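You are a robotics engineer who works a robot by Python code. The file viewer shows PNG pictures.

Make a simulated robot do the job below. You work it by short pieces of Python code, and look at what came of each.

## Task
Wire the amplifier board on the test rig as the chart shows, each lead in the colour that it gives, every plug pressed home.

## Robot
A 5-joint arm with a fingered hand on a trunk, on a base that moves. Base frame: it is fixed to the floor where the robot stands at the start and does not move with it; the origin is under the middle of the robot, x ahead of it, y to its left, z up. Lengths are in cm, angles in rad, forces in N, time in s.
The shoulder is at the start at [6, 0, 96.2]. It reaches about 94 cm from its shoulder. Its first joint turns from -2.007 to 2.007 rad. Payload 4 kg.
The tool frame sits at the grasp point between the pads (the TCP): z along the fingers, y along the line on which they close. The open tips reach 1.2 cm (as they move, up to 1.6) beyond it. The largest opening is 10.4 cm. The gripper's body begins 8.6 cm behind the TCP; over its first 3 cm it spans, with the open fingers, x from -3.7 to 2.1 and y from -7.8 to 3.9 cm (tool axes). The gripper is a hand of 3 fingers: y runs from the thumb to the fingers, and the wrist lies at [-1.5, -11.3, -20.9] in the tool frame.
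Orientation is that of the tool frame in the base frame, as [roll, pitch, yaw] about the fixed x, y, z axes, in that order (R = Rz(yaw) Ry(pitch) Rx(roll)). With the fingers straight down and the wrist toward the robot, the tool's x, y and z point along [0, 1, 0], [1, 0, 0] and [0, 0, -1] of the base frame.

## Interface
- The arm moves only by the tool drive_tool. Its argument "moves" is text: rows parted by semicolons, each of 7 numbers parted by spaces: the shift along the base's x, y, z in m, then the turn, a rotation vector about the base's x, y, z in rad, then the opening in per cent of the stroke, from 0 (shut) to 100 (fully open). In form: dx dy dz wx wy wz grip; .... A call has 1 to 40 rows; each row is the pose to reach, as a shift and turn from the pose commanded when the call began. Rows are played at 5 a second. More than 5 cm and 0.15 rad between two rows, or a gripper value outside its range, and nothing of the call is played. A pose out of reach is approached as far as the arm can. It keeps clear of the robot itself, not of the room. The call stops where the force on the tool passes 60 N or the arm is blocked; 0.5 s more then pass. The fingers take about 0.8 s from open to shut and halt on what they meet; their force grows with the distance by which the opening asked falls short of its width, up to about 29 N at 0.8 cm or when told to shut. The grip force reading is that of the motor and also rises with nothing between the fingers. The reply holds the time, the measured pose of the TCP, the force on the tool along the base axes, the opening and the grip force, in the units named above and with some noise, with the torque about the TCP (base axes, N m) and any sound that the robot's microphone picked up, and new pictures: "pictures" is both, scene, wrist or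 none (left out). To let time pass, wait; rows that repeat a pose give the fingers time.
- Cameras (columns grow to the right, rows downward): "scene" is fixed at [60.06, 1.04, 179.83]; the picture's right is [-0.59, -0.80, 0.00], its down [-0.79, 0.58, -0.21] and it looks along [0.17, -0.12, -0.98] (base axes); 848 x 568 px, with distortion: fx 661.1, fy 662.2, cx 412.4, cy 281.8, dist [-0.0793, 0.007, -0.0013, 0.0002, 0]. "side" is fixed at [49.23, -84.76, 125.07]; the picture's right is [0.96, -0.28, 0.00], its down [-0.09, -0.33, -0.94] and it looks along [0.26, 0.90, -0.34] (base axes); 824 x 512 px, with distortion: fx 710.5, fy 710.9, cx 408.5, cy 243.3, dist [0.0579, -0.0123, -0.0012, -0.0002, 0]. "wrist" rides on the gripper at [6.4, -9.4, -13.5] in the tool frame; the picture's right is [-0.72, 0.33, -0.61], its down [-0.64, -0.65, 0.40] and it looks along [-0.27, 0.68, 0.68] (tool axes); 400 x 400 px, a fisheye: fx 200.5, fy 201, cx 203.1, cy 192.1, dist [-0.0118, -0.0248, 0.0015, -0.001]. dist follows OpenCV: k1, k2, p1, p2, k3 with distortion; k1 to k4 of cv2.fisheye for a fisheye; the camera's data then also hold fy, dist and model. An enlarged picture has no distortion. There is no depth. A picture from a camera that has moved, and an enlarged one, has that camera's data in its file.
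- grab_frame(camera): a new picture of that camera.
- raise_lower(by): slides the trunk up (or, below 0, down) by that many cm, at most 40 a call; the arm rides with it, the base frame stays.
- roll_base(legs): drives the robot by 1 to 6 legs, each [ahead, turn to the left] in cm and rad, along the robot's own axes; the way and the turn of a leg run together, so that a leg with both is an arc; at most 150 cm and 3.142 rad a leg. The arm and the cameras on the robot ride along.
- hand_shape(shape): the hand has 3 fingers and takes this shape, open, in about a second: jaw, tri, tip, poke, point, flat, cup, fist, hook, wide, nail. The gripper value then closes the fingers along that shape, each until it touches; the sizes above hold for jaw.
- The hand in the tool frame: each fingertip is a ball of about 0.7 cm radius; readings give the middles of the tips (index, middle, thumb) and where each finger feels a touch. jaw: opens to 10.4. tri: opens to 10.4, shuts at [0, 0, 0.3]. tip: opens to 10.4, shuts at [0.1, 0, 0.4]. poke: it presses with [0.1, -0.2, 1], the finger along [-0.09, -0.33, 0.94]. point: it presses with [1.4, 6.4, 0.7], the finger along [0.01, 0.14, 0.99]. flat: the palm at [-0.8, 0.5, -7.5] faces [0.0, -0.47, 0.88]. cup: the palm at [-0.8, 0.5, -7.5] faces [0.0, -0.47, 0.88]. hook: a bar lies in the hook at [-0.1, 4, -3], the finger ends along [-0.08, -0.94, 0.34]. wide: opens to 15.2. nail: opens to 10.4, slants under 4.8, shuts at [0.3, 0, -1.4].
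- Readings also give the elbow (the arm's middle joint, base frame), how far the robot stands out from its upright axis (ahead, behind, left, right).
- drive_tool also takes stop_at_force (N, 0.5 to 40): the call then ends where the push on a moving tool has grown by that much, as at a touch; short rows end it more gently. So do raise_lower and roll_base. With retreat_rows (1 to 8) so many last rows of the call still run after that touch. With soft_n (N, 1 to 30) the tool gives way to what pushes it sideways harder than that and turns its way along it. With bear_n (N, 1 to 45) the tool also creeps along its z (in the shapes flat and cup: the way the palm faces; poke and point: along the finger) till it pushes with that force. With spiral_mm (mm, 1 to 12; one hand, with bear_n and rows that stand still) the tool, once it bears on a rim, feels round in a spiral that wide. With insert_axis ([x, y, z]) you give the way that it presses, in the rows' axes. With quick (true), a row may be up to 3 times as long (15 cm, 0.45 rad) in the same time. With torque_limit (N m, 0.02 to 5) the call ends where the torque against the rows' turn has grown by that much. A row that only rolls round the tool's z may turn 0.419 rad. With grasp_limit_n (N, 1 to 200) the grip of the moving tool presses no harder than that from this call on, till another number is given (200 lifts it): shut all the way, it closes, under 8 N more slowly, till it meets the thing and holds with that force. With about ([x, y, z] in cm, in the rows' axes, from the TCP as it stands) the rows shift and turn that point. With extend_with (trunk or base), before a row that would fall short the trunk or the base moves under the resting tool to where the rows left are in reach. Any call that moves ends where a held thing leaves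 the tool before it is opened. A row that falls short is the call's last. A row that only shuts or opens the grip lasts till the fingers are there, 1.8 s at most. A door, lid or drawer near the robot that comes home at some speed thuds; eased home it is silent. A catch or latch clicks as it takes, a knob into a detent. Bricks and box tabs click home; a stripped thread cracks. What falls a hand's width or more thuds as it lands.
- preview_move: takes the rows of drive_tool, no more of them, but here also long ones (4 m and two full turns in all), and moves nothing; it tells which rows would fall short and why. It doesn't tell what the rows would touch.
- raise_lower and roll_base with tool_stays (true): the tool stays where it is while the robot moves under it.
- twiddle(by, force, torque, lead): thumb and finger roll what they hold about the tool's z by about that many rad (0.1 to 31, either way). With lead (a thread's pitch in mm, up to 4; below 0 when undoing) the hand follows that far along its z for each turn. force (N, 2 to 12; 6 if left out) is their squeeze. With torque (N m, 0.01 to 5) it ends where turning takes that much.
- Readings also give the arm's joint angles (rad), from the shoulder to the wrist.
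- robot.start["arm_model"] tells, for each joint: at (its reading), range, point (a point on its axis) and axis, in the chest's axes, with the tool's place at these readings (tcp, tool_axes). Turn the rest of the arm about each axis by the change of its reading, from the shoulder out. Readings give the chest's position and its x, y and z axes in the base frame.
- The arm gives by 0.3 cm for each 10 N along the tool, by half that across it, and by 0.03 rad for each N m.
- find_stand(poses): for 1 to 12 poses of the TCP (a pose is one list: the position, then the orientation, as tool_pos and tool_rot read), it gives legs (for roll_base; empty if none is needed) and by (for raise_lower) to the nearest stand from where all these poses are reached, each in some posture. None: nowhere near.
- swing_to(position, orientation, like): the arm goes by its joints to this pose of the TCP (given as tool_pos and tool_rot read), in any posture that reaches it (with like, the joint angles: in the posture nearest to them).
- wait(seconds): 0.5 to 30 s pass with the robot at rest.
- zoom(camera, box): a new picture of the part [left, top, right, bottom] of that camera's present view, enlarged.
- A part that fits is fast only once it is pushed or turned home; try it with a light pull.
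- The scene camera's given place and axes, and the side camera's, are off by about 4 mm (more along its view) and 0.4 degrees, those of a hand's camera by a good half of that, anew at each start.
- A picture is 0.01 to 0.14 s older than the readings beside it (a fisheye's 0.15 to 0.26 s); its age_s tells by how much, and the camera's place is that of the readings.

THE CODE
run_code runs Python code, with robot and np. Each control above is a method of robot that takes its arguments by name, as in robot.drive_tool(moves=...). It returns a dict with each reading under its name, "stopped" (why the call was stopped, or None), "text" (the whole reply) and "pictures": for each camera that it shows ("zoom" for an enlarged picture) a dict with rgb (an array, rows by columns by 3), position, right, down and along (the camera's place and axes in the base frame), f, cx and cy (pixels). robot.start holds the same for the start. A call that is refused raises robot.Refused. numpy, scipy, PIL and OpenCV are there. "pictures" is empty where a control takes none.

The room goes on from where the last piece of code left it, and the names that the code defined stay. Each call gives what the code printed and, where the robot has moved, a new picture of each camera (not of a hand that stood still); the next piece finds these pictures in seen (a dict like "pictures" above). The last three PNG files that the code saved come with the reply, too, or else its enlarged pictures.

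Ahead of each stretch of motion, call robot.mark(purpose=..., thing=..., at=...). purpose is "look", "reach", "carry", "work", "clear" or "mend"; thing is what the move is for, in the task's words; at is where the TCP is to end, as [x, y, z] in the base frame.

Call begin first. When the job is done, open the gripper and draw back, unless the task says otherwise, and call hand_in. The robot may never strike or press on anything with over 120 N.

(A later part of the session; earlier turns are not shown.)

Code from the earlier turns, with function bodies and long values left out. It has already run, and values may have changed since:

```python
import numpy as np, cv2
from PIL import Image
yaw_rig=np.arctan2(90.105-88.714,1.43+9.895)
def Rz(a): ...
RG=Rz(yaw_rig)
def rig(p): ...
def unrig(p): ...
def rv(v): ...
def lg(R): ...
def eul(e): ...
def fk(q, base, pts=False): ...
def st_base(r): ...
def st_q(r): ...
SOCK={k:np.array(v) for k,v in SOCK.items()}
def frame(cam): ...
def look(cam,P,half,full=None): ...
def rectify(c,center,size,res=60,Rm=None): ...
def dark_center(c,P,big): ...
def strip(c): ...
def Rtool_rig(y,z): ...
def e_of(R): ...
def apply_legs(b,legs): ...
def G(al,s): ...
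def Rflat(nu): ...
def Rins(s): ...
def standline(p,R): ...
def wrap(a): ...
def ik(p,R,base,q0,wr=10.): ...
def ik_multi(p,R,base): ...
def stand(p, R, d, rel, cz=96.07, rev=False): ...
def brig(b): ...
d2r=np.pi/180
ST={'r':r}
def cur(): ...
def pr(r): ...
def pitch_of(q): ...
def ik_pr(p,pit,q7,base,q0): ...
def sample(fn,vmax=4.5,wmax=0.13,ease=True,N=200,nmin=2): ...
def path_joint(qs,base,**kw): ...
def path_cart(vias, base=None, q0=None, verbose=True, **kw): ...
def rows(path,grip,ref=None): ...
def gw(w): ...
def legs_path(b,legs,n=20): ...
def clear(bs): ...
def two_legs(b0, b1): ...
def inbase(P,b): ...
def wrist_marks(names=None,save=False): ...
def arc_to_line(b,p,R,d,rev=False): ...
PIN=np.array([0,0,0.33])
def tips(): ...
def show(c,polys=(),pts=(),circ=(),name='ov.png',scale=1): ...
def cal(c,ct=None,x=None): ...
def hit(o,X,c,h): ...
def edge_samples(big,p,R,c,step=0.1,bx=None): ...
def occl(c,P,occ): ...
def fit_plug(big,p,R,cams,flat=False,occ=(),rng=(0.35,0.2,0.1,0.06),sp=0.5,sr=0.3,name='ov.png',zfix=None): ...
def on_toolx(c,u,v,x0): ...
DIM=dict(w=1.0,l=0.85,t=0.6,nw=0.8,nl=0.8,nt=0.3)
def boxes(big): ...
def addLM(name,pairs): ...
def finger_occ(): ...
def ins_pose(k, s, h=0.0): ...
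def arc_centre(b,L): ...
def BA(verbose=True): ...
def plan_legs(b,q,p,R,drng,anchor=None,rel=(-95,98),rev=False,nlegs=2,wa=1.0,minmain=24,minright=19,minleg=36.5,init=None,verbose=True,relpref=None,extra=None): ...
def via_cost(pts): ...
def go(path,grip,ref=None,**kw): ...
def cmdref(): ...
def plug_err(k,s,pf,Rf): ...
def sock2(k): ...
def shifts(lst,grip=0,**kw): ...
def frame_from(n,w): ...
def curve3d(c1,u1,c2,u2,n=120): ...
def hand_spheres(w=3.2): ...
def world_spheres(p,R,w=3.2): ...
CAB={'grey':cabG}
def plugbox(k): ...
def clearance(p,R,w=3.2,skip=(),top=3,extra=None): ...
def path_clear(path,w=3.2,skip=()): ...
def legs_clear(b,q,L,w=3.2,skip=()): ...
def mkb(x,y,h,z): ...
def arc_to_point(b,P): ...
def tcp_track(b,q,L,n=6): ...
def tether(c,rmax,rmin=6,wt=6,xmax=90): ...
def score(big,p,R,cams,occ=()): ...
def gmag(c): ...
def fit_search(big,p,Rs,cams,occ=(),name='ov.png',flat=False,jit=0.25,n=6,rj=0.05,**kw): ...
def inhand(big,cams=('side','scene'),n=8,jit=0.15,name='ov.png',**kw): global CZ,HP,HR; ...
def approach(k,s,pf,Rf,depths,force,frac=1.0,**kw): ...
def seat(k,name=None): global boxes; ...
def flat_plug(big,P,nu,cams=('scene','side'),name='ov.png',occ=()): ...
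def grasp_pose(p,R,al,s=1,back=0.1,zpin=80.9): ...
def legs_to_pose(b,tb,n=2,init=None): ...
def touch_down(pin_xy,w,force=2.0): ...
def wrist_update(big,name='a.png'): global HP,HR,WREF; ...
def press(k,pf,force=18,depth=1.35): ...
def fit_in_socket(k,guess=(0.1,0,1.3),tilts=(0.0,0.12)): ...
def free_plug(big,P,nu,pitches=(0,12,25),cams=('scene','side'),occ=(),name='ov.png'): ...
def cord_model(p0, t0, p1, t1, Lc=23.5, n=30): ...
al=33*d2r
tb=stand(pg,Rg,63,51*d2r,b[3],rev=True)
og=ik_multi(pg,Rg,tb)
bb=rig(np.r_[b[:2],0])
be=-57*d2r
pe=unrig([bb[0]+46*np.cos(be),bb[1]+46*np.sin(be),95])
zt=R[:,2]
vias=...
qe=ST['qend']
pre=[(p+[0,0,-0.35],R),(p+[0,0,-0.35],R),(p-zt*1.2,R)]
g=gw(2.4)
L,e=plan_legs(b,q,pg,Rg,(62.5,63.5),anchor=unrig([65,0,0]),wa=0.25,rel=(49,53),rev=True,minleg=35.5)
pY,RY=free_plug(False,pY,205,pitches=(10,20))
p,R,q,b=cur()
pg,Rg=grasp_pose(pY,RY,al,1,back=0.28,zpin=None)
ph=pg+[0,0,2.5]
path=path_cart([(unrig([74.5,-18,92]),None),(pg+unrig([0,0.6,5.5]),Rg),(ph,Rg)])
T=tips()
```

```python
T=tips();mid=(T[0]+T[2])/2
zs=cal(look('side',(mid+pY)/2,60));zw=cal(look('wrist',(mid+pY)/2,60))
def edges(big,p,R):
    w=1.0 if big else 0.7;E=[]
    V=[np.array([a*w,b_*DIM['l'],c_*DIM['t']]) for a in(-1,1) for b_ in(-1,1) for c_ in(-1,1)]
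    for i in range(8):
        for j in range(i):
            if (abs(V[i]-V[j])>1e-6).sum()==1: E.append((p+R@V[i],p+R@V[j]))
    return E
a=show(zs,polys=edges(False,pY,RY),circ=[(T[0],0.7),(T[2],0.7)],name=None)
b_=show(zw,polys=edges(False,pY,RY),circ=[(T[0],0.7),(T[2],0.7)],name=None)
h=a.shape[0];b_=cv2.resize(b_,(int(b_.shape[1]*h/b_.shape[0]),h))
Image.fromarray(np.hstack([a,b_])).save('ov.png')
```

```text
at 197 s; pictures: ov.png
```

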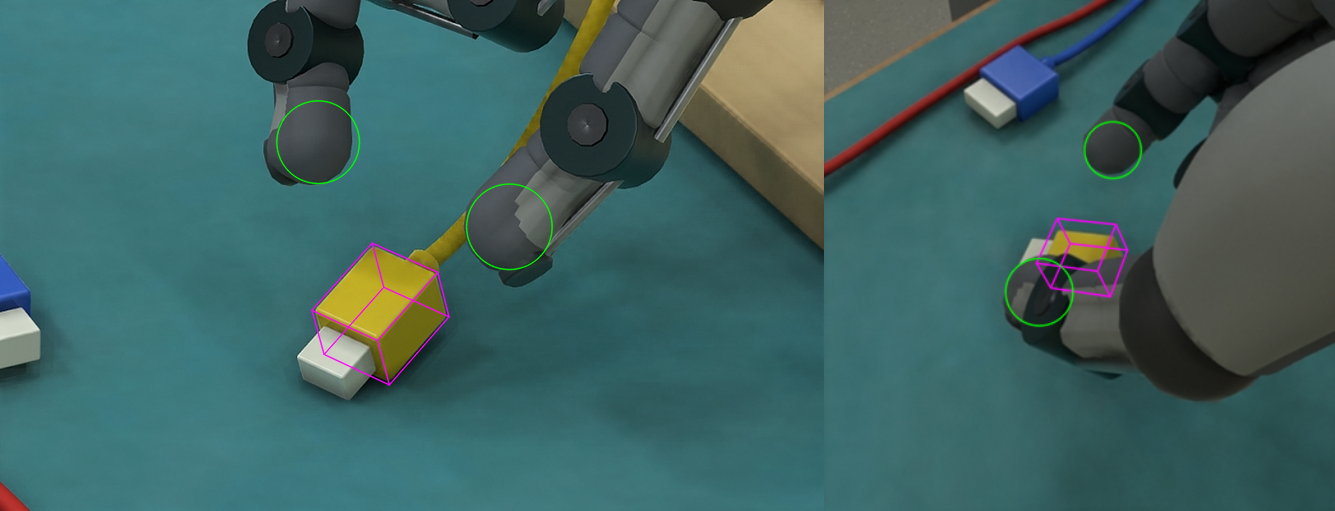

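```python
pin=pg+Rg@PIN
r=touch_down(pin-RY[:,0]*0.15,2.7)
def check(big,P,Rp,cams=('side','wrist')):
    T=tips();mid=(T[0]+T[2])/2;ims=[]
    for c in cams:
        z=cal(look(c,(mid+P)/2,{'side':45,'wrist':45,'scene':50}[c]))
        im=show(z,polys=edges(big,P,Rp),circ=[(T[0],0.7),(T[2],0.7)],name=None);ims.append(cv2.resize(im,(int(im.shape[1]*500/im.shape[0]),500)))
    Image.fromarray(np.hstack(ims)).save('chk.png')
    print('index',Rp.T@(T[0]-P),'thumb',Rp.T@(T[2]-P),'z',T[0][2].round(2),T[2][2].round(2))
check(False,pY,RY)
```

```text
t 199.5 stopped stopped in row 9: the force on the tool changed by as much as was asked; the commanded pose now lies on the row's line, as far along as the tool got | tcp rig [ 72.755 -26.316  81.1  ] F [-0.7 -0.3  0.9] tq [0.0, -0.02, 0.02] w 2.62 gf 0.1 | base [ 31.9   3.5 -74.9 108.1] q [-0.84   1.234  1.002  1.791 -2.238]
    fingertips: [[0.07, 1.99, 0.38], [-0.87, -0.42, -4.71], [0.18, -2.2, 0.3]]
    touch: [-, -, [-0.48, -2.34, 1.16]]
    joints allow a turn about the tool's z of: [0.0, 0.0]
    stopped in row 9: the force on the tool changed by as much as was asked; the commanded pose now lies on the row's line, as far along as the tool got
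index [ 2.124 -0.285 -0.058] thumb [-2.065 -0.253  0.093] z 80.84 80.97
at 200 s; pictures: scene, wrist, side, chk.png
```

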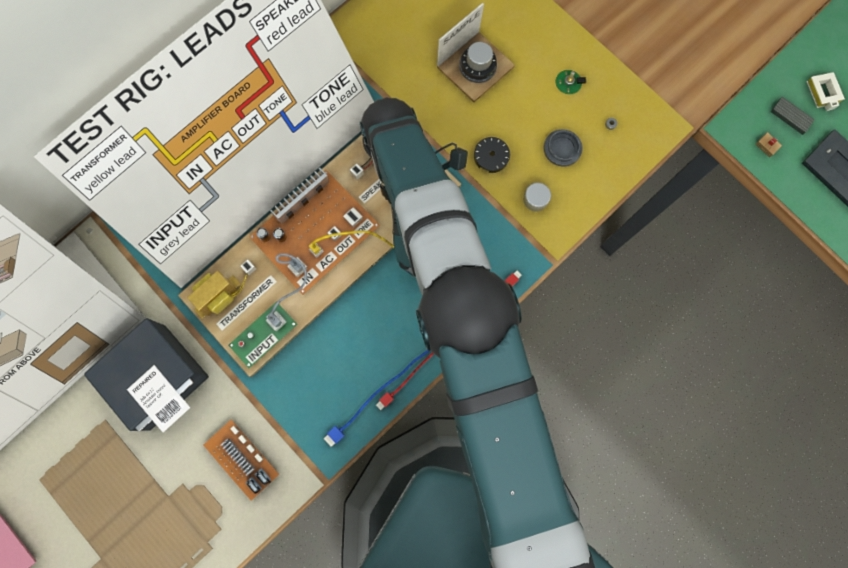

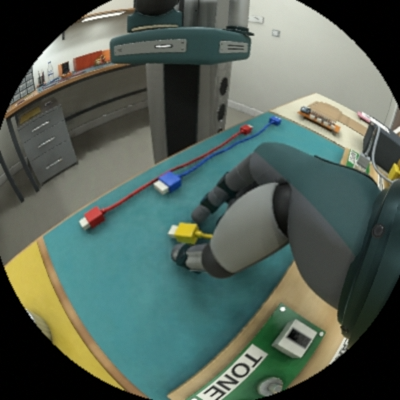

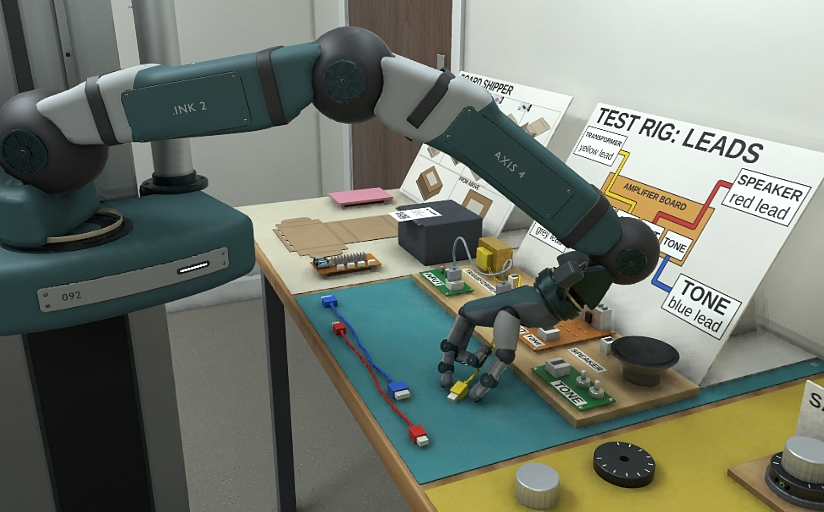

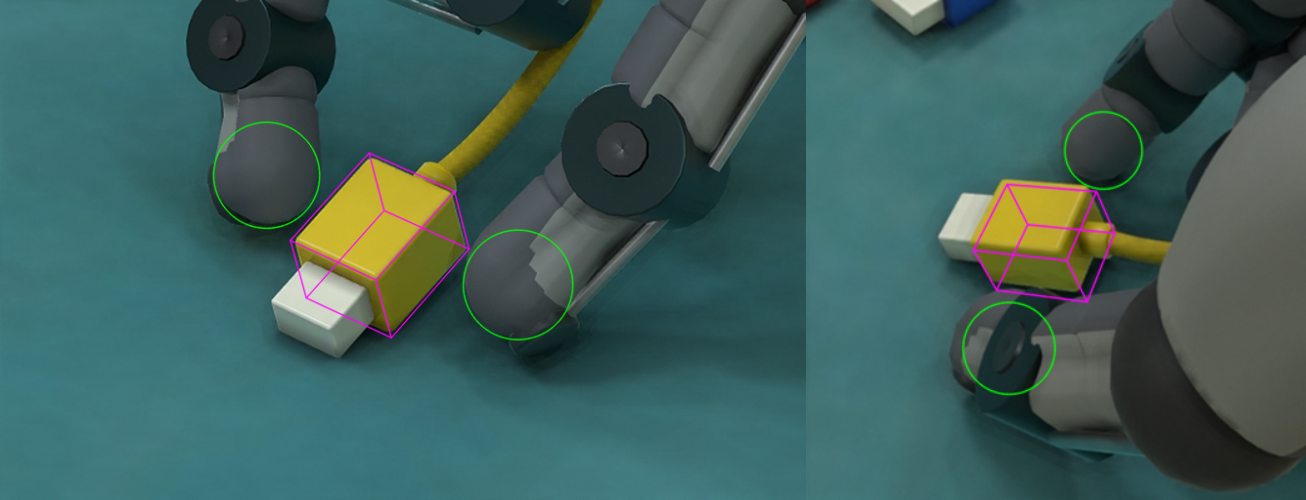

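```python
r=shifts([[0,0,0.04],[0,0,0.04]],grip=0,grasp_limit_n=10)
pc,Rc,q,b=cur()
HP,HR=Rc.T@(pY-pc),Rc.T@RY
pf,Rf=inhand(False,cams=('side','wrist'))
T=tips();print('index',Rf.T@(T[0]-pf),'thumb',Rf.T@(T[2]-pf))
```

```text
t 201.8 stopped None | tcp rig [ 72.689 -26.358  81.22 ] F [-0.3  0.1 -0.9] tq [0.01, 0.01, 0.04] w 0.72 gf 4.7 | base [ 31.9   3.5 -74.9 108.1] q [-0.841  1.232  1.005  1.791 -2.238]
    fingertips: [[0.12, 0.98, 0.54], [-0.91, -0.37, -5.67], [0.09, -1.52, 0.22]]
    touch: [[0.11, 0.52, 0.49], -, [0.03, -0.97, 0.34]]
    joints allow a turn about the tool's z of: [0.0, 0.0]
score 7.81 centre [ 72.284 -26.879  80.935] w [-0.415  0.909  0.026] n [-0.866 -0.387 -0.316] u [-0.277 -0.153  0.948] nu -155.9 {'n': 152, 'inl': 0.97}
hp [ 0.29  -0.307  0.581] was [ 0.122 -0.126  0.623] rot (plug axes) [ 1.1 -1.2 -0.9]
index [ 1.285 -0.123 -0.147] thumb [-1.209 -0.418  0.063]
at 202 s; pictures: scene, wrist, side, ov.png
```

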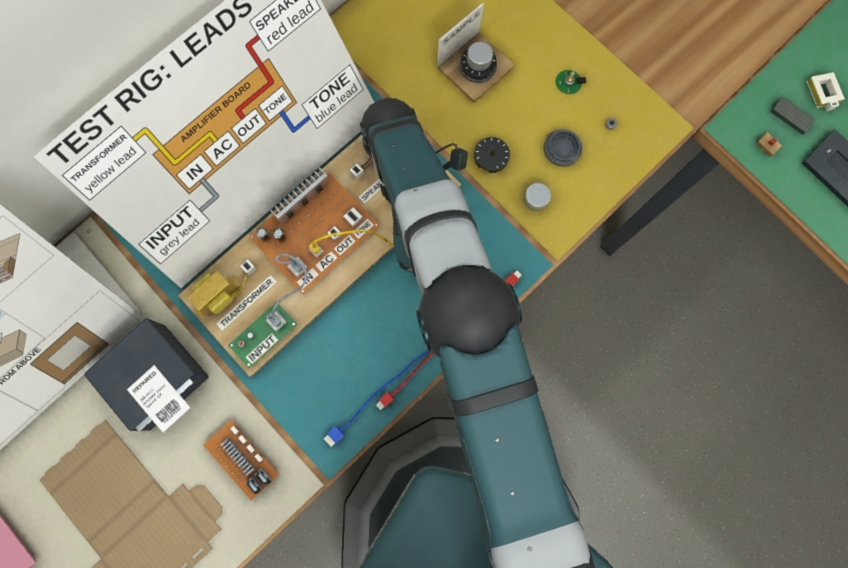

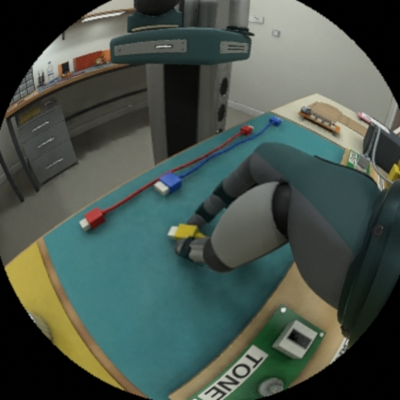

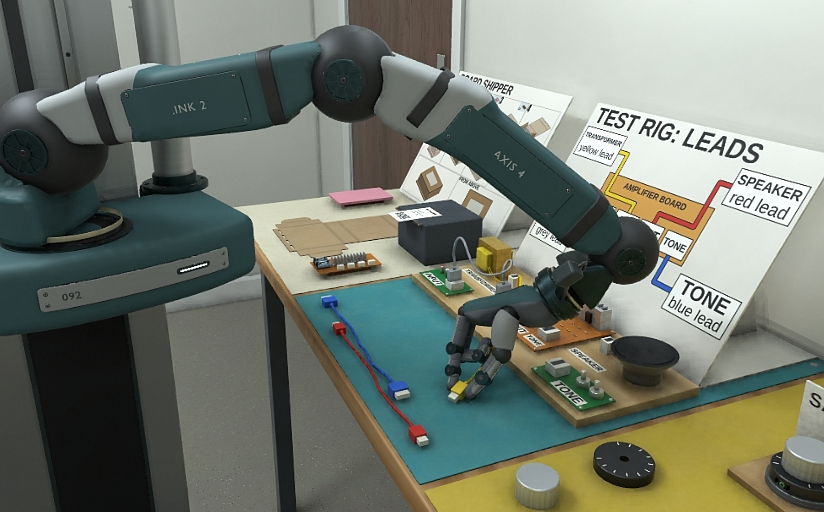

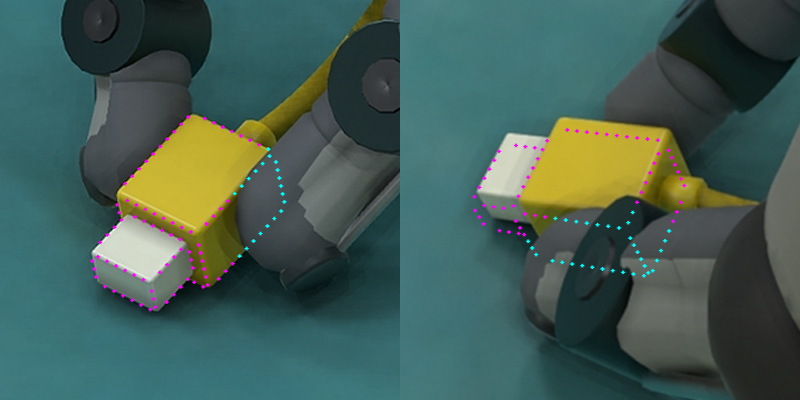

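```python
pc,Rc,q,b=cur()
pt,Rt=ins_pose('TRANS',1,0);W,az,el=standline(pt,Rt);print('az',np.degrees(wrap(az-yaw_rig)),rig(W))
best=[]
for P1 in ((88,-24),(90,-23),(92,-22),(91,-26),(93,-19),(94,-23)):
    qc=ik_pr(unrig([*P1,92]),2.85,-2.2,b,q);Pc,Qc=fk(qc,b)
    print('==',P1,qc.round(2),'nose',rig(Qc@HR[:,1]).round(2))
    L2,e2=plan_legs(b,qc,pt,Rt,(58,65),rel=(-95,98),extra=tether(SOCK['AC'],14,4,wt=2,xmax=96),minleg=35.5)
```

```text
az -38.08273003744462 [ 82.678   6.878 102.682]
== (88, -24) [-0.99  0.58  1.7   0.57 -2.2 ] nose [-0.19 -0.7  -0.68]
legs [[-7.673, -0.208], [-41.345, -0.234]] cost 336.3 end [  33.2   52.2 -100.1  108.1] lat 0.14 d 64.2 rel 62 {'main': 28.7, 'right': 75.0, 'legR': 87.1, 'legL': 34.2}
  tcp [[88.0, -24.0], [86.0, -25.0], [84.0, -26.0], [82.0, -27.0], [80.0, -27.0], [77.0, -20.0], [75.0, -12.0], [73.0, -4.0], [72.0, 3.0]]
== (90, -23) [-1.02  0.61  1.64  0.6  -2.2 ] nose [-0.17 -0.71 -0.68]
legs [[-6.096, -0.191], [-42.882, -0.259]] cost 217.8 end [  33.3   52.2 -100.7  108.1] lat 0.11 d 64.1 rel 63 {'main': 28.6, 'right': 75.0, 'legR': 87.1, 'legL': 34.0}
  tcp [[90.0, -23.0], [88.0, -24.0], [87.0, -25.0], [85.0, -27.0], [83.0, -28.0], [80.0, -20.0], [77.0, -13.0], [76.0, -5.0], [74.0, 3.0]]
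== (92, -22) [-1.04  0.65  1.57  0.63 -2.2 ] nose [-0.16 -0.71 -0.68]
legs [[-3.059, -0.148], [-46.04, -0.317]] cost 149.9 end [  33.3   52.3 -101.5  108.1] lat 0.08 d 64.2 rel 63 {'main': 28.6, 'right': 75.0, 'legR': 87.1, 'legL': 34.1}
  tcp [[92.0, -22.0], [91.0, -23.0], [90.0, -25.0], [88.0, -26.0], [87.0, -28.0], [83.0, -20.0], [80.0, -13.0], [77.0, -5.0], [76.0, 3.0]]
== (91, -26) [-0.98  0.66  1.55  0.64 -2.2 ] nose [-0.2  -0.7  -0.68]
legs [[-15.92, -0.279], [-33.464, -0.139]] cost 143.5 end [ 32.7  52.6 -98.8 108.1] lat 0.08 d 64.6 rel 61 {'main': 29.2, 'right': 75.0, 'legR': 87.1, 'legL': 34.6}
  tcp [[91.0, -26.0], [88.0, -26.0], [85.0, -26.0], [82.0, -26.0], [79.0, -25.0], [77.0, -19.0], [76.0, -12.0], [75.0, -5.0], [75.0, 2.0]]
== (93, -19) [-1.09  0.65  1.56  0.63 -2.2 ] nose [-0.12 -0.72 -0.68]
legs [[0.673, -0.08], [-49.819, -0.428]] cost 159.4 end [  33.5   52.3 -103.9  108.1] lat 0.08 d 64.3 rel 66 {'main': 28.4, 'right': 74.4, 'legR': 86.4, 'legL': 33.8}
  tcp [[93.0, -19.0], [93.0, -20.0], [92.0, -22.0], [92.0, -23.0], [91.0, -24.0], [86.0, -18.0], [82.0, -12.0], [79.0, -5.0], [76.0, 3.0]]
== (94, -23) [-1.04  0.71  1.46  0.68 -2.2 ] nose [-0.16 -0.71 -0.68]
legs [[-5.451, -0.162], [-43.96, -0.295]] cost 85.7 end [  32.9   52.6 -101.1  108.1] lat 0.05 d 64.7 rel 63 {'main': 29.0, 'right': 75.0, 'legR': 87.1, 'legL': 34.4}
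  tcp [[94.0, -23.0], [93.0, -24.0], [91.0, -25.0], [90.0, -26.0], [88.0, -27.0], [84.0, -20.0], [81.0, -13.0], [79.0, -6.0], [77.0, 1.0]]
at 202 s; pictures: none, as the robot has not moved
```

```python
def gland(P,Q): return P+Q@(HP-HR[:,1]*1.3)
GA=SOCK['AC']+[0,0,2.2]
CAB['grey']=cord_model(SOCK['INPUT']+[0,0,1.75],np.array([0,0,1.]),SOCK['IN']+[0,0,1.75],np.array([0,0,1.]),Lc=17)
for P1,pit,q7 in (((96,-25,91),2.7,-1.6),((97,-22,91),2.7,-1.6),((96,-27,90.5),2.7,-1.6),((98,-24,91),2.6,-1.6)):
    qc=ik_pr(unrig(P1),pit,q7,b,q);Pc,Qc=fk(qc,b)
    print('==',P1,qc.round(2),'nose',rig(Qc@HR[:,1]).round(2),clearance(Pc,Qc,1.4,skip=('yellow',)))
    L2,e2=plan_legs(b,qc,pt,Rt,(58,65.5),rel=(-95,98),extra=tether(SOCK['AC'],13,5,wt=2,xmax=99),minleg=35.5)
    tr=[fk(qc,np.r_[x,b[3]]) for x in legs_path(b,L2,4)]
    print('  cord span',[round(float(np.linalg.norm(gland(*x)-GA)),1) for x in tr],path_clear(tr,1.4,skip=('yellow',)))
```

```text
== (96, -25, 91) [-1.01  0.77  1.4   0.53 -1.6 ] nose [-0.35 -0.43 -0.83] [(4.5, 'sink', 1), (5.6, 'chart', 16), (6.3, 'spk', 0)]
legs [[-16.41, -0.259], [-33.286, -0.185]] cost 57.8 end [  32.6   52.8 -100.3  108.1] lat 0.04 d 65.0 rel 62 {'main': 29.3, 'right': 75.0, 'legR': 87.1, 'legL': 34.8}
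  tcp [[96.0, -25.0], [93.0, -25.0], [90.0, -25.0], [87.0, -25.0], [84.0, -24.0], [82.0, -18.0], [81.0, -12.0], [79.0, -6.0], [78.0, -0.0]]
  cord span [15.6, 14.4, 13.6, 13.2, 13.3, 10.1, 9.8, 12.8, 17.4] ((1.9, 'cord grey', 16), 7)
== (97, -22, 91) [-1.06  0.77  1.4   0.53 -1.6 ] nose [-0.33 -0.44 -0.83] [(4.2, 'sink', 0), (4.9, 'chart', 16), (7.4, 'pcb', 0)]
legs [[-13.682, -0.207], [-36.136, -0.282]] cost 61.4 end [  32.7   52.9 -102.9  108.1] lat 0.04 d 65.1 rel 65 {'main': 29.2, 'right': 75.0, 'legR': 87.1, 'legL': 34.6}
  tcp [[97.0, -22.0], [95.0, -22.0], [93.0, -22.0], [90.0, -22.0], [88.0, -21.0], [85.0, -16.0], [82.0, -11.0], [80.0, -6.0], [78.0, -0.0]]
  cord span [14.1, 12.8, 11.7, 10.9, 10.4, 7.8, 8.9, 12.7, 17.6] ((0.7, 'cord grey', 6), 6)
== (96, -27, 90.5) [-0.98  0.8   1.37  0.54 -1.6 ] nose [-0.36 -0.42 -0.83] [(4.6, 'sink', 4), (4.7, 'spk', 0), (5.3, 'chart', 16)]
legs [[-27.958, -0.363], [-21.888, -0.055]] cost 64.0 end [ 32.3  52.9 -98.8 108.1] lat 0.03 d 65.1 rel 61 {'main': 29.6, 'right': 75.0, 'legR': 87.1, 'legL': 35.0}
  tcp [[96.0, -27.0], [91.0, -26.0], [87.0, -24.0], [83.0, -22.0], [79.0, -20.0], [79.0, -15.0], [78.0, -11.0], [78.0, -6.0], [79.0, -1.0]]
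  cord span [17.0, 14.4, 12.6, 12.2, 13.1, 11.4, 11.6, 13.6, 16.6] ((2.3, 'cord grey', 16), 7)
== (98, -24, 91) [-1.03  0.77  1.44  0.4  -1.6 ] nose [-0.26 -0.46 -0.85] [(4.0, 'chart', 16), (4.4, 'sink', 0), (7.0, 'spk', 20)]
legs [[-23.088, -0.293], [-27.001, -0.176]] cost 43.3 end [  32.3   53.1 -101.7  108.1] lat 0.02 d 65.5 rel 64 {'main': 29.6, 'right': 75.0, 'legR': 87.1, 'legL': 35.0}
  tcp [[98.0, -24.0], [95.0, -23.0], [91.0, -22.0], [88.0, -21.0], [85.0, -19.0], [83.0, -15.0], [81.0, -10.0], [80.0, -6.0], [79.0, -1.0]]
  cord span [16.0, 13.4, 11.3, 9.9, 9.4, 8.6, 9.9, 12.8, 16.5] ((1.2, 'cord grey', 6), 6)
at 202 s; pictures: none, as the robot has not moved
```

```python
pc,Rc,q,b=cur()
P1=unrig([97,-25,91.5])
path=path_cart([(pc+unrig([0.5,0.2,2.0]),pitch_of(q)-0.02,q[4]),(unrig([78,-26,87.5]),pitch_of(q)-0.3,q[4]+0.1),(unrig([88,-25.5,91]),3.15,-1.85),(P1,2.65,-1.6)])
print(len(path),path_clear(path[2:],1.4,skip=('yellow','table')),[round(float(np.linalg.norm(gland(*x)-GA)),1) for x in path[::2]])
robot.mark(purpose="carry",thing="yellow plug to TRANSFORMER socket",at=pt.tolist())
r=go(path,0,grasp_limit_n=11)
pf,Rf=inhand(False,cams=('side','wrist'))
```

```text
14 ((4.9, 'sink', 1), 9) [19.6, 17.0, 15.0, 14.0, 13.8, 14.6, 16.0]
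t 205.1 stopped None | tcp rig [ 97.04  -24.886  91.45 ] F [ 0.2 -0.  -0.8] tq [-0.02, -0.01, -0.02] w 0.71 gf 5.4 | base [ 31.9   3.5 -74.9 108.1] q [-1.019  0.766  1.41   0.469 -1.599]
    fingertips: [[0.05, 0.88, 0.44], [-0.95, -0.29, -5.8], [0.09, -1.52, 0.22]]
    touch: [[0.08, 0.34, 0.38], -, [-0.01, -0.98, 0.37]]
    joints allow a turn about the tool's z of: [0.175, -0.175]
score 5.93 centre [ 97.125 -25.377  91.059] w [ 0.426  0.709 -0.562] n [-0.328 -0.458 -0.827] u [-0.843  0.536  0.038] nu -125.6 {'n': 131, 'inl': 0.95}
hp [ 0.004 -0.087  0.627] was [ 0.29  -0.307  0.581] rot (plug axes) [ 0.8 -2.   1.8]
at 205 s; pictures: scene, wrist, side, ov.png
```

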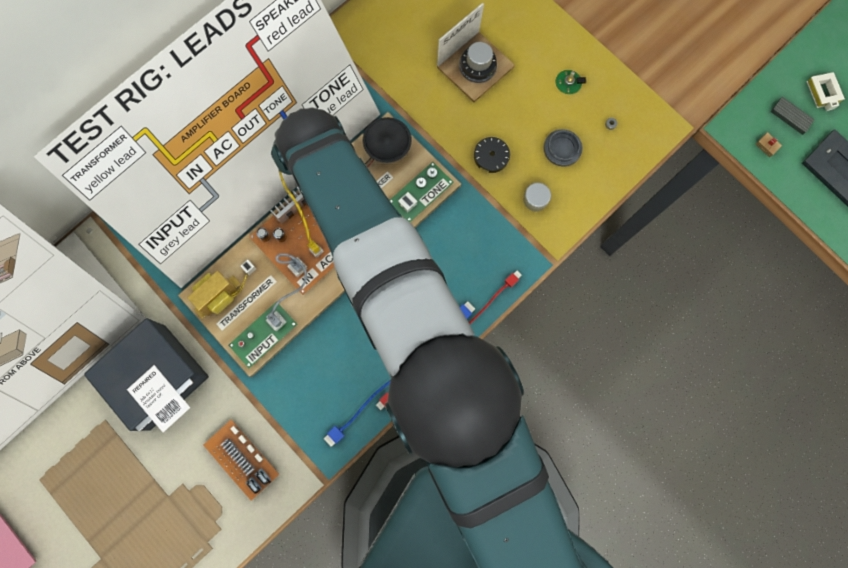

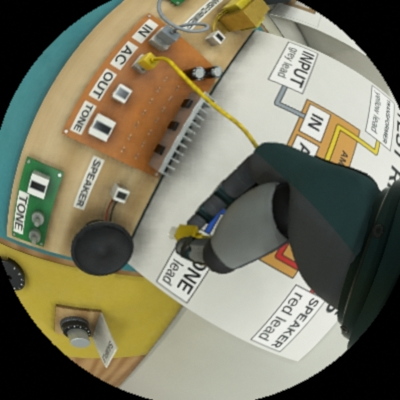

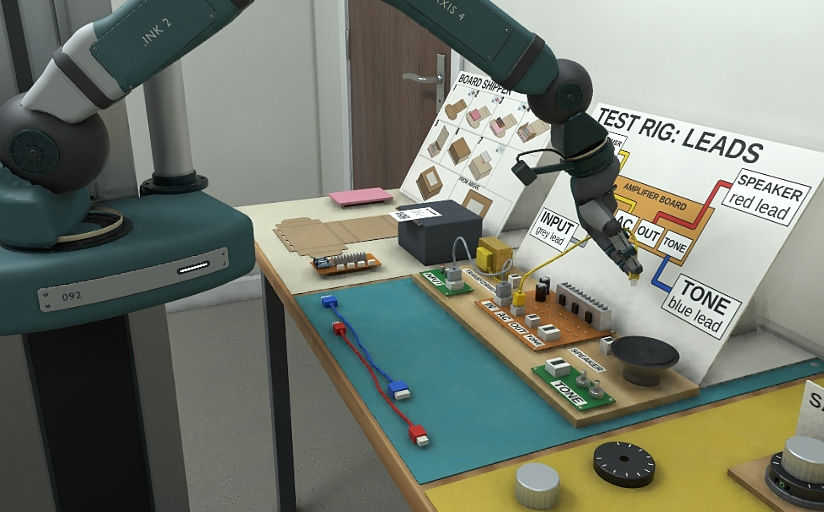

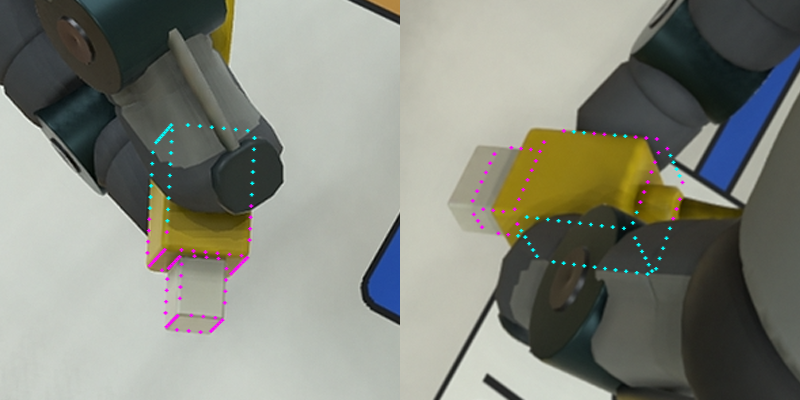

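```python
pc,Rc,q,b=cur()
HP=np.array([0.15,-0.2,0.6])
pt,Rt=ins_pose('TRANS',1,0);W,az,el=standline(pt,Rt);print('az',np.degrees(wrap(az-yaw_rig)),rig(W))
L2,e2=plan_legs(b,q,pt,Rt,(58,65.3),rel=(-95,98),extra=tether(SOCK['AC'],13,5,wt=2,xmax=99),minleg=35.5)
tr=[fk(q,np.r_[x,b[3]]) for x in legs_path(b,L2,4)]
print('  cord span',[round(float(np.linalg.norm(gland(*x)-GA)),1) for x in tr],path_clear(tr,1.4,skip=('yellow',)))
print(ik_multi(pt+[0,0,1.4],Rt,e2),ik_multi(pt-[0,0,1.5],Rt,e2))
```

```text
az -39.64154892776479 [ 82.38    7.645 102.119]
legs [[-15.861, -0.252], [-36.293, -0.215]] cost 84.8 end [  33.1   55.2 -101.6  108.1] lat 0.07 d 65.5 rel 62 {'main': 28.8, 'right': 75.0, 'legR': 87.0, 'legL': 34.4}
  tcp [[97.0, -25.0], [94.0, -25.0], [91.0, -25.0], [89.0, -25.0], [86.0, -25.0], [84.0, -18.0], [82.0, -12.0], [80.0, -6.0], [79.0, 1.0]]
  cord span [16.4, 15.1, 14.2, 13.6, 13.4, 9.7, 9.5, 12.9, 18.0] ((1.8, 'cord grey', 16), 7)
(array([-1.082,  1.175,  0.911,  0.178, -0.836]), np.float64(2.350842464960447e-05), array([ 0., -0.,  0.])) (array([-1.082,  1.231,  0.888,  0.145, -0.836]), np.float64(2.3508436924620293e-05), array([ 0., -0.,  0.]))
at 205 s; pictures: none, as the robot has not moved
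```

```python
Rt2=Rz(1.2*d2r)@Rt
L2,e2=plan_legs(b,q,pt,Rt2,(58,65.3),rel=(-95,98),extra=tether(SOCK['AC'],13,5,wt=2,xmax=99),minleg=35.5)
robot.mark(purpose="carry",thing="yellow plug to TRANSFORMER socket",at=pt.tolist())
r=pr(robot.roll_base(legs=L2))
pf,Rf=inhand(False,cams=('side','scene'))
```

```text
legs [[-20.866, -0.284], [-29.64, -0.174]] cost 54.2 end [  32.5   53.6 -101.1  108.1] lat 0.03 d 64.8 rel 63 {'main': 29.4, 'right': 75.0, 'legR': 87.0, 'legL': 34.9}
  tcp [[97.0, -25.0], [94.0, -24.0], [90.0, -24.0], [87.0, -23.0], [84.0, -21.0], [82.0, -16.0], [81.0, -11.0], [80.0, -6.0], [78.0, -1.0]]
t 208.8 stopped None | tcp rig [78.602 -0.607 91.47 ] F [ 0.3 -0.   0. ] tq [0.0, -0.03, 0.02] w 0.66 gf 4.9 | base [  32.4   53.5 -100.9  108.2] q [-1.019  0.766  1.41   0.469 -1.599]
    fingertips: [[0.19, 0.85, 0.33], [-0.88, -0.36, -5.72], [0.09, -1.52, 0.22]]
    touch: [[0.09, 0.35, 0.48], -, [-0.06, -1.03, 0.28]]
score 8.19 centre [78.282 -1.054 91.035] w [ 0.658  0.471 -0.587] n [-0.542 -0.245 -0.804] u [-0.523  0.847  0.094] nu -155.7 {'n': 155, 'inl': 0.96}
hp [ 0.164 -0.183  0.657] was [ 0.15 -0.2   0.6 ] rot (plug axes) [ 2.5 -2.   1.9]
at 209 s; pictures: scene, wrist, side, ov.png
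```

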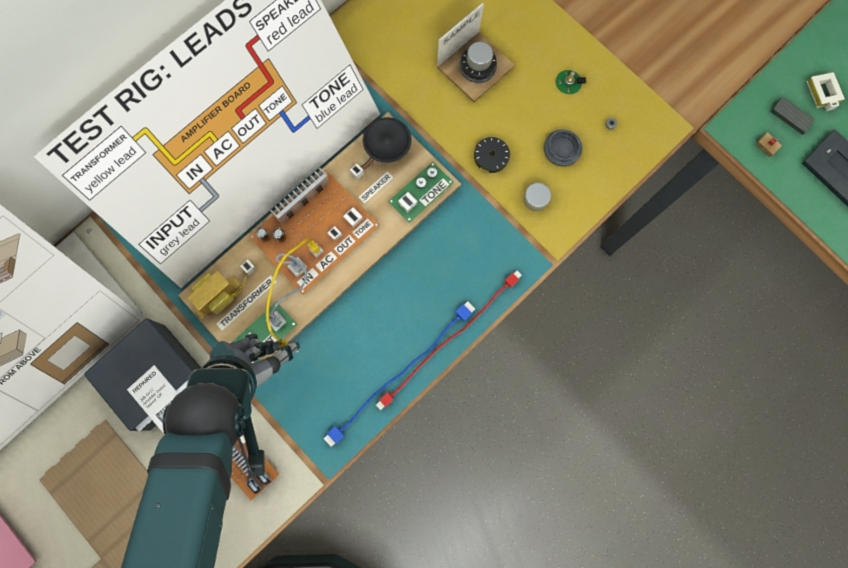

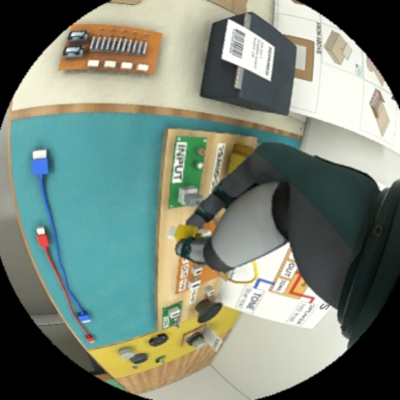

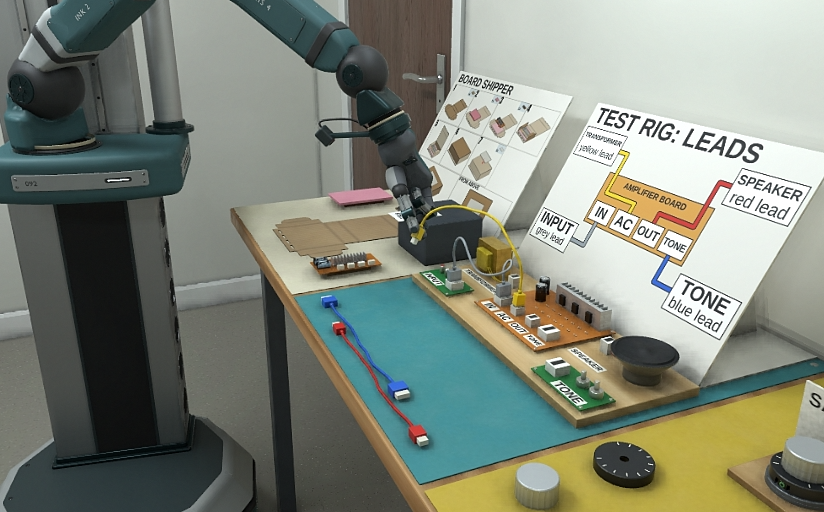

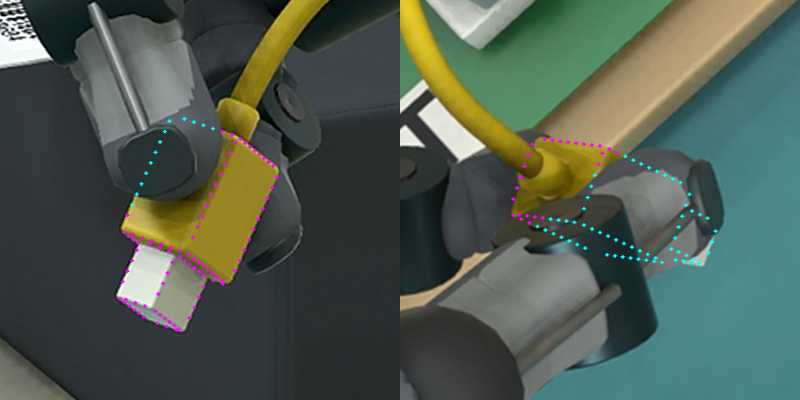

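```python
zs=cal(look('side',unrig([86,-5,86.5]),70));zc=cal(look('scene',unrig([86,-5,86.5]),70))
Image.fromarray(zs['rgb']).save('z1.png');Image.fromarray(zc['rgb']).save('z2.png')
pc,Rc,q,b=cur()
pt,Rt=ins_pose('TRANS',1,1.4);o=ik_multi(pt,Rt,b);print(o[0],o[1],np.degrees(rig(o[2])))
print('alpha',np.degrees(np.arccos(HR[2,1])),HR)
```

```text
[-1.092  1.132  1.026  0.053 -0.81 ] 0.0020458951417988247 [ 1.482 -1.173  2.364]
alpha 37.35852842855911 [[ 0.11   0.603  0.79 ]
 [ 0.994 -0.064 -0.089]
 [-0.004  0.795 -0.607]]
at 209 s; pictures: z1.png, z2.png
```

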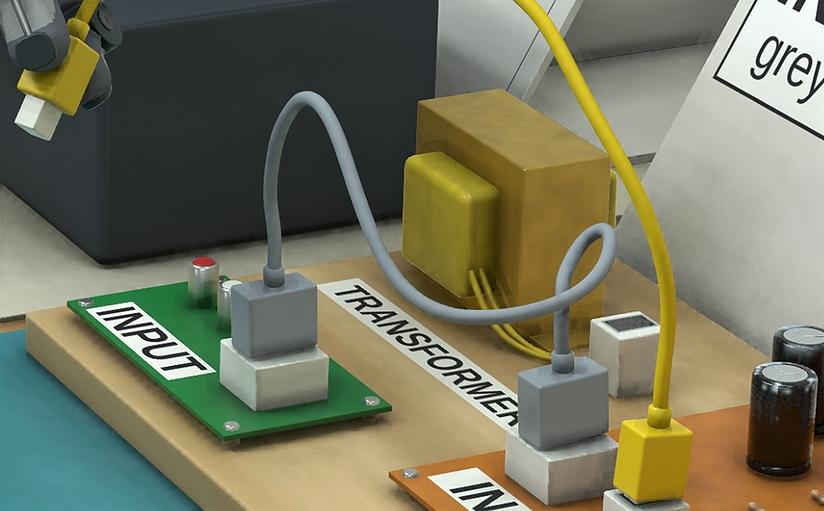

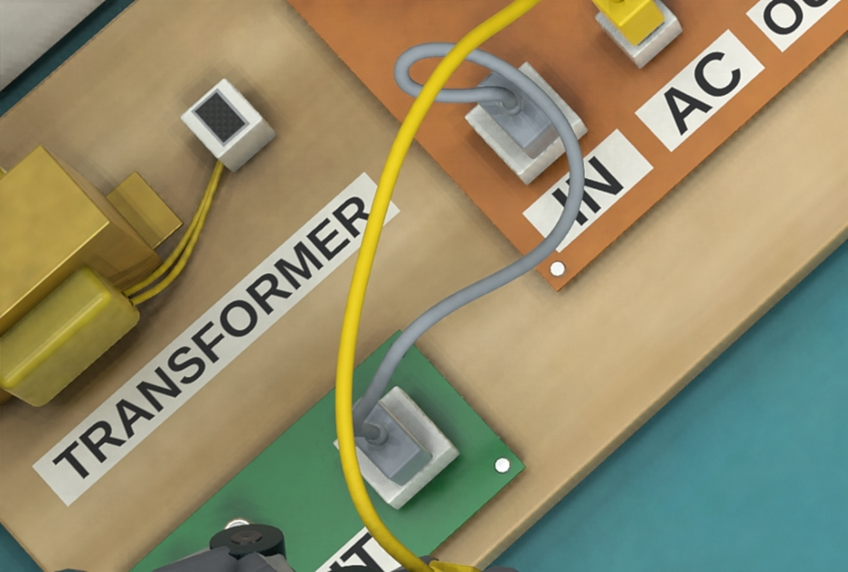

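```python
us=[(273,268),(271,200),(285,120),(308,99),(345,160),(380,250),(430,306),(500,315),(560,301),(605,262),(603,231),(572,255),(562,310),(563,355)]
uc=[(372,430),(360,420),(375,385),(405,338),(470,295),(540,255),(574,200),(565,125),(510,72),(445,49),(403,66),(425,93),(490,96),(510,101)]
CAB['grey']=curve3d(zs,us,zc,uc);print((CAB['grey']@RG)[::5].round(1))
CAB.pop('yellow',None)
pc,Rc,q,b=cur()
pt,Rt=ins_pose('TRANS',1,1.4);Rt=fk(ik_multi(pt,Rt,b)[0],b)[1];pt=SOCK['TRANS']+[0,0,DIM['l']+1.4]-Rt@HP
path=path_cart([(unrig([84,-1.8,93.2]),None),(unrig([90.5,-3.4,91.8]),None),(pt+unrig([-0.1,-0.1,2.2]),Rt),(pt,Rt)])
print(len(path),[clearance(P,Q,1.4,skip=('sTRANS',),top=1)[0] for P,Q in path])
print([round(float(np.linalg.norm(gland(*x)-GA)),1) for x in path[::2]])
```

```text
[[84.1 -1.7 85.3]
 [83.9 -1.7 87.7]
 [83.8 -2.9 89.9]
 [83.8 -5.  90.4]
 [83.7 -6.7 88.9]
 [84.2 -8.3 87.1]
 [85.8 -9.8 86.6]
 [88.3 -9.9 87. ]
 [89.6 -8.4 87.6]
 [88.4 -8.6 86.6]]
via [93.423 -3.792 88.05 ] q [-1.09   1.091  1.038  0.081 -0.811] err 0.0 [-0.   0.  -0.1]
via [93.523 -3.692 85.85 ] q [-1.092  1.132  1.026  0.053 -0.81 ] err 0.0 [-0.  0. -0.]
10 [(3.2, 'cord grey', 0), (2.2, 'cord grey', 0), (1.9, 'cord grey', 0), (2.2, 'cord grey', 20), (2.6, 'cord grey', 20), (3.9, 'cord grey', 21), (4.6, 'cord grey', 20), (3.6, 'trafo', 20), (2.1, 'trafo', 22), (1.4, 'trafo', 23)]
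[16.7, 15.2, 13.1, 12.0, 10.9]
at 209 s; pictures: none, as the robot has not moved
```

```python
robot.mark(purpose="carry",thing="yellow plug to TRANSFORMER socket",at=pt.tolist())
r=go(path,0)
pf,Rf=inhand(False);plug_err('TRANS',1,pf,Rf)
T=tips();print('index',Rf.T@(T[0]-pf),'thumb',Rf.T@(T[2]-pf))
```

```text
t 211.4 stopped None | tcp rig [93.596 -3.789 85.73 ] F [-0.6  0.7  0. ] tq [0.03, 0.02, 0.02] w 0.65 gf 5.1 | base [  32.4   53.5 -101.   108.2] q [-1.091  1.133  1.025  0.051 -0.81 ]
    fingertips: [[0.12, 0.86, 0.47], [-0.91, -0.32, -5.81], [0.09, -1.52, 0.22]]
    touch: [[0.06, 0.31, 0.4], -, [-0.05, -0.91, 0.32]]
    joints allow a turn about the tool's z of: [0.0, 0.0]
score 7.71 centre [93.475 -4.038 85.129] w [0.997 0.063 0.055] n [ 0.053  0.034 -0.998] u [-0.065  0.997  0.031] nu 32.9 {'n': 163, 'inl': 0.88}
hp [ 0.138 -0.157  0.628] was [ 0.164 -0.183  0.657] rot (plug axes) [ 0.5 -1.5 -2. ]
nose tip from slot [ 0.182 -0.046  0.534] tilt/yaw [ 1.9 -3.1  3.7]
index [ 1.015 -0.166 -0.034] thumb [-1.34  -0.309  0.369]
at 211 s; pictures: scene, wrist, side, ov.png
```

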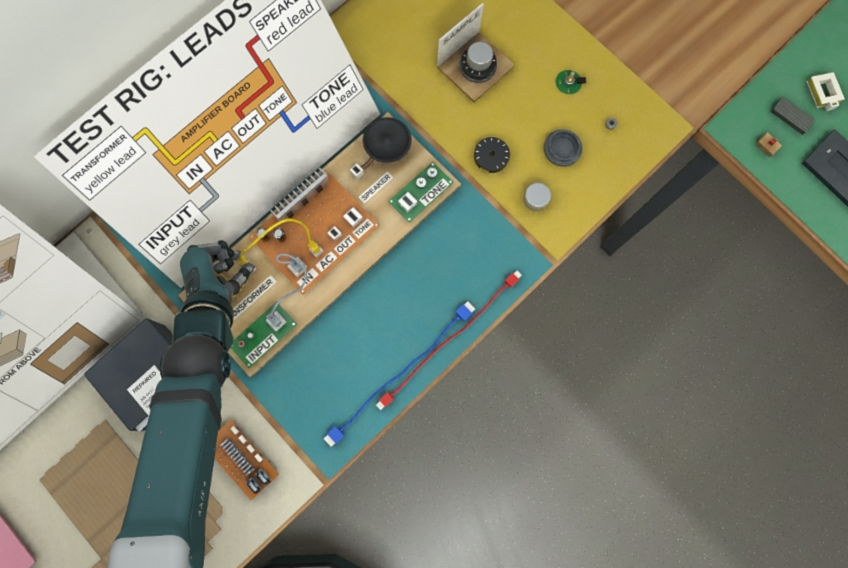

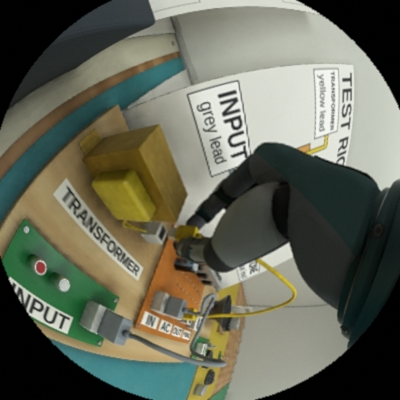

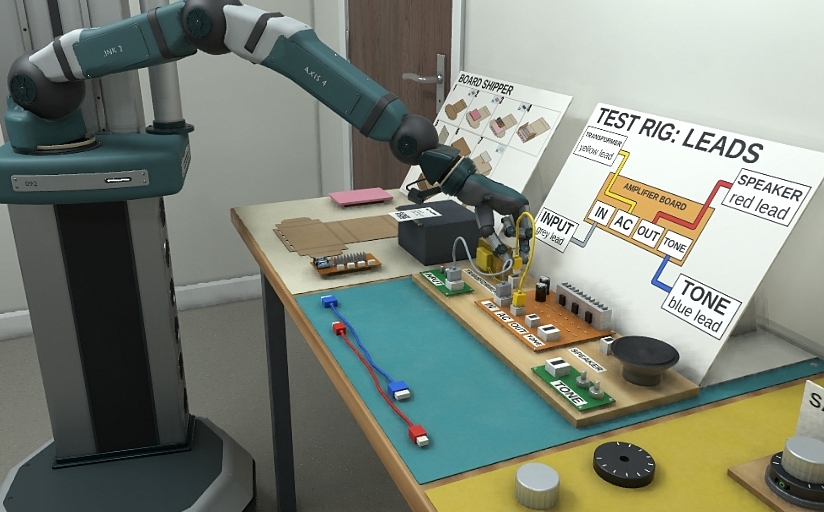

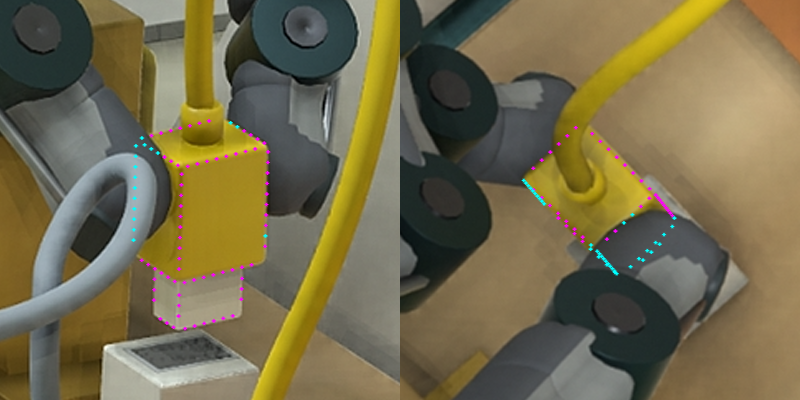

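```python
robot.mark(purpose="work",thing="yellow plug in TRANSFORMER socket",at=ins_pose('TRANS',1,0)[0].tolist())
r=approach('TRANS',1,pf,Rf,[0.1,0.3,0.5,0.65,0.8,0.95,1.1,1.25],4.0,grasp_limit_n=12)
pf,Rf=fit_in_socket('TRANS',guess=(0,0,1.4),tilts=(-0.05,0.05))
```

```text
turn [0.4 1.3 0.3] left [ 2.4 -1.9  3.9]
t 213.6 stopped stopped in row 8: the force on the tool changed by as much as was asked; the commanded pose now lies on the row's line, as far along as the tool got | tcp rig [93.475 -3.713 85.05 ] F [ 0.1 -0.3  2.3] tq [0.0, -0.04, 0.02] w 0.48 gf 9.2 | base [  32.4   53.5 -101.   108.2] q [-1.091  1.147  1.009  0.073 -0.822]
    fingertips: [[0.15, 0.84, 0.49], [-0.91, -0.32, -5.81], [-0.12, -1.51, 0.3]]
    touch: [[0.24, 0.52, 0.46], -, [0.04, -0.88, 0.3]]
    joints allow a turn about the tool's z of: [0.0, 0.0]
    stopped in row 8: the force on the tool changed by as much as was asked; the commanded pose now lies on the row's line, as far along as the tool got
score 7.2 centre [93.387 -3.862 84.425] w [ 1.     0.021 -0.006] n [-0.006 -0.013 -1.   ] u [-0.021  1.    -0.013] nu -114.7 {'n': 136, 'inl': 0.85}
nose tip from slot [-0.004  0.052 -0.173] tilt/yaw [-0.8  0.4  1.2]
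index [ 0.946 -0.197 -0.076] thumb [-1.422 -0.347 -0.03 ] [94.335 -3.915 84.617] [91.968 -3.917 84.782]
at 214 s; pictures: scene, wrist, side, ov.png
```

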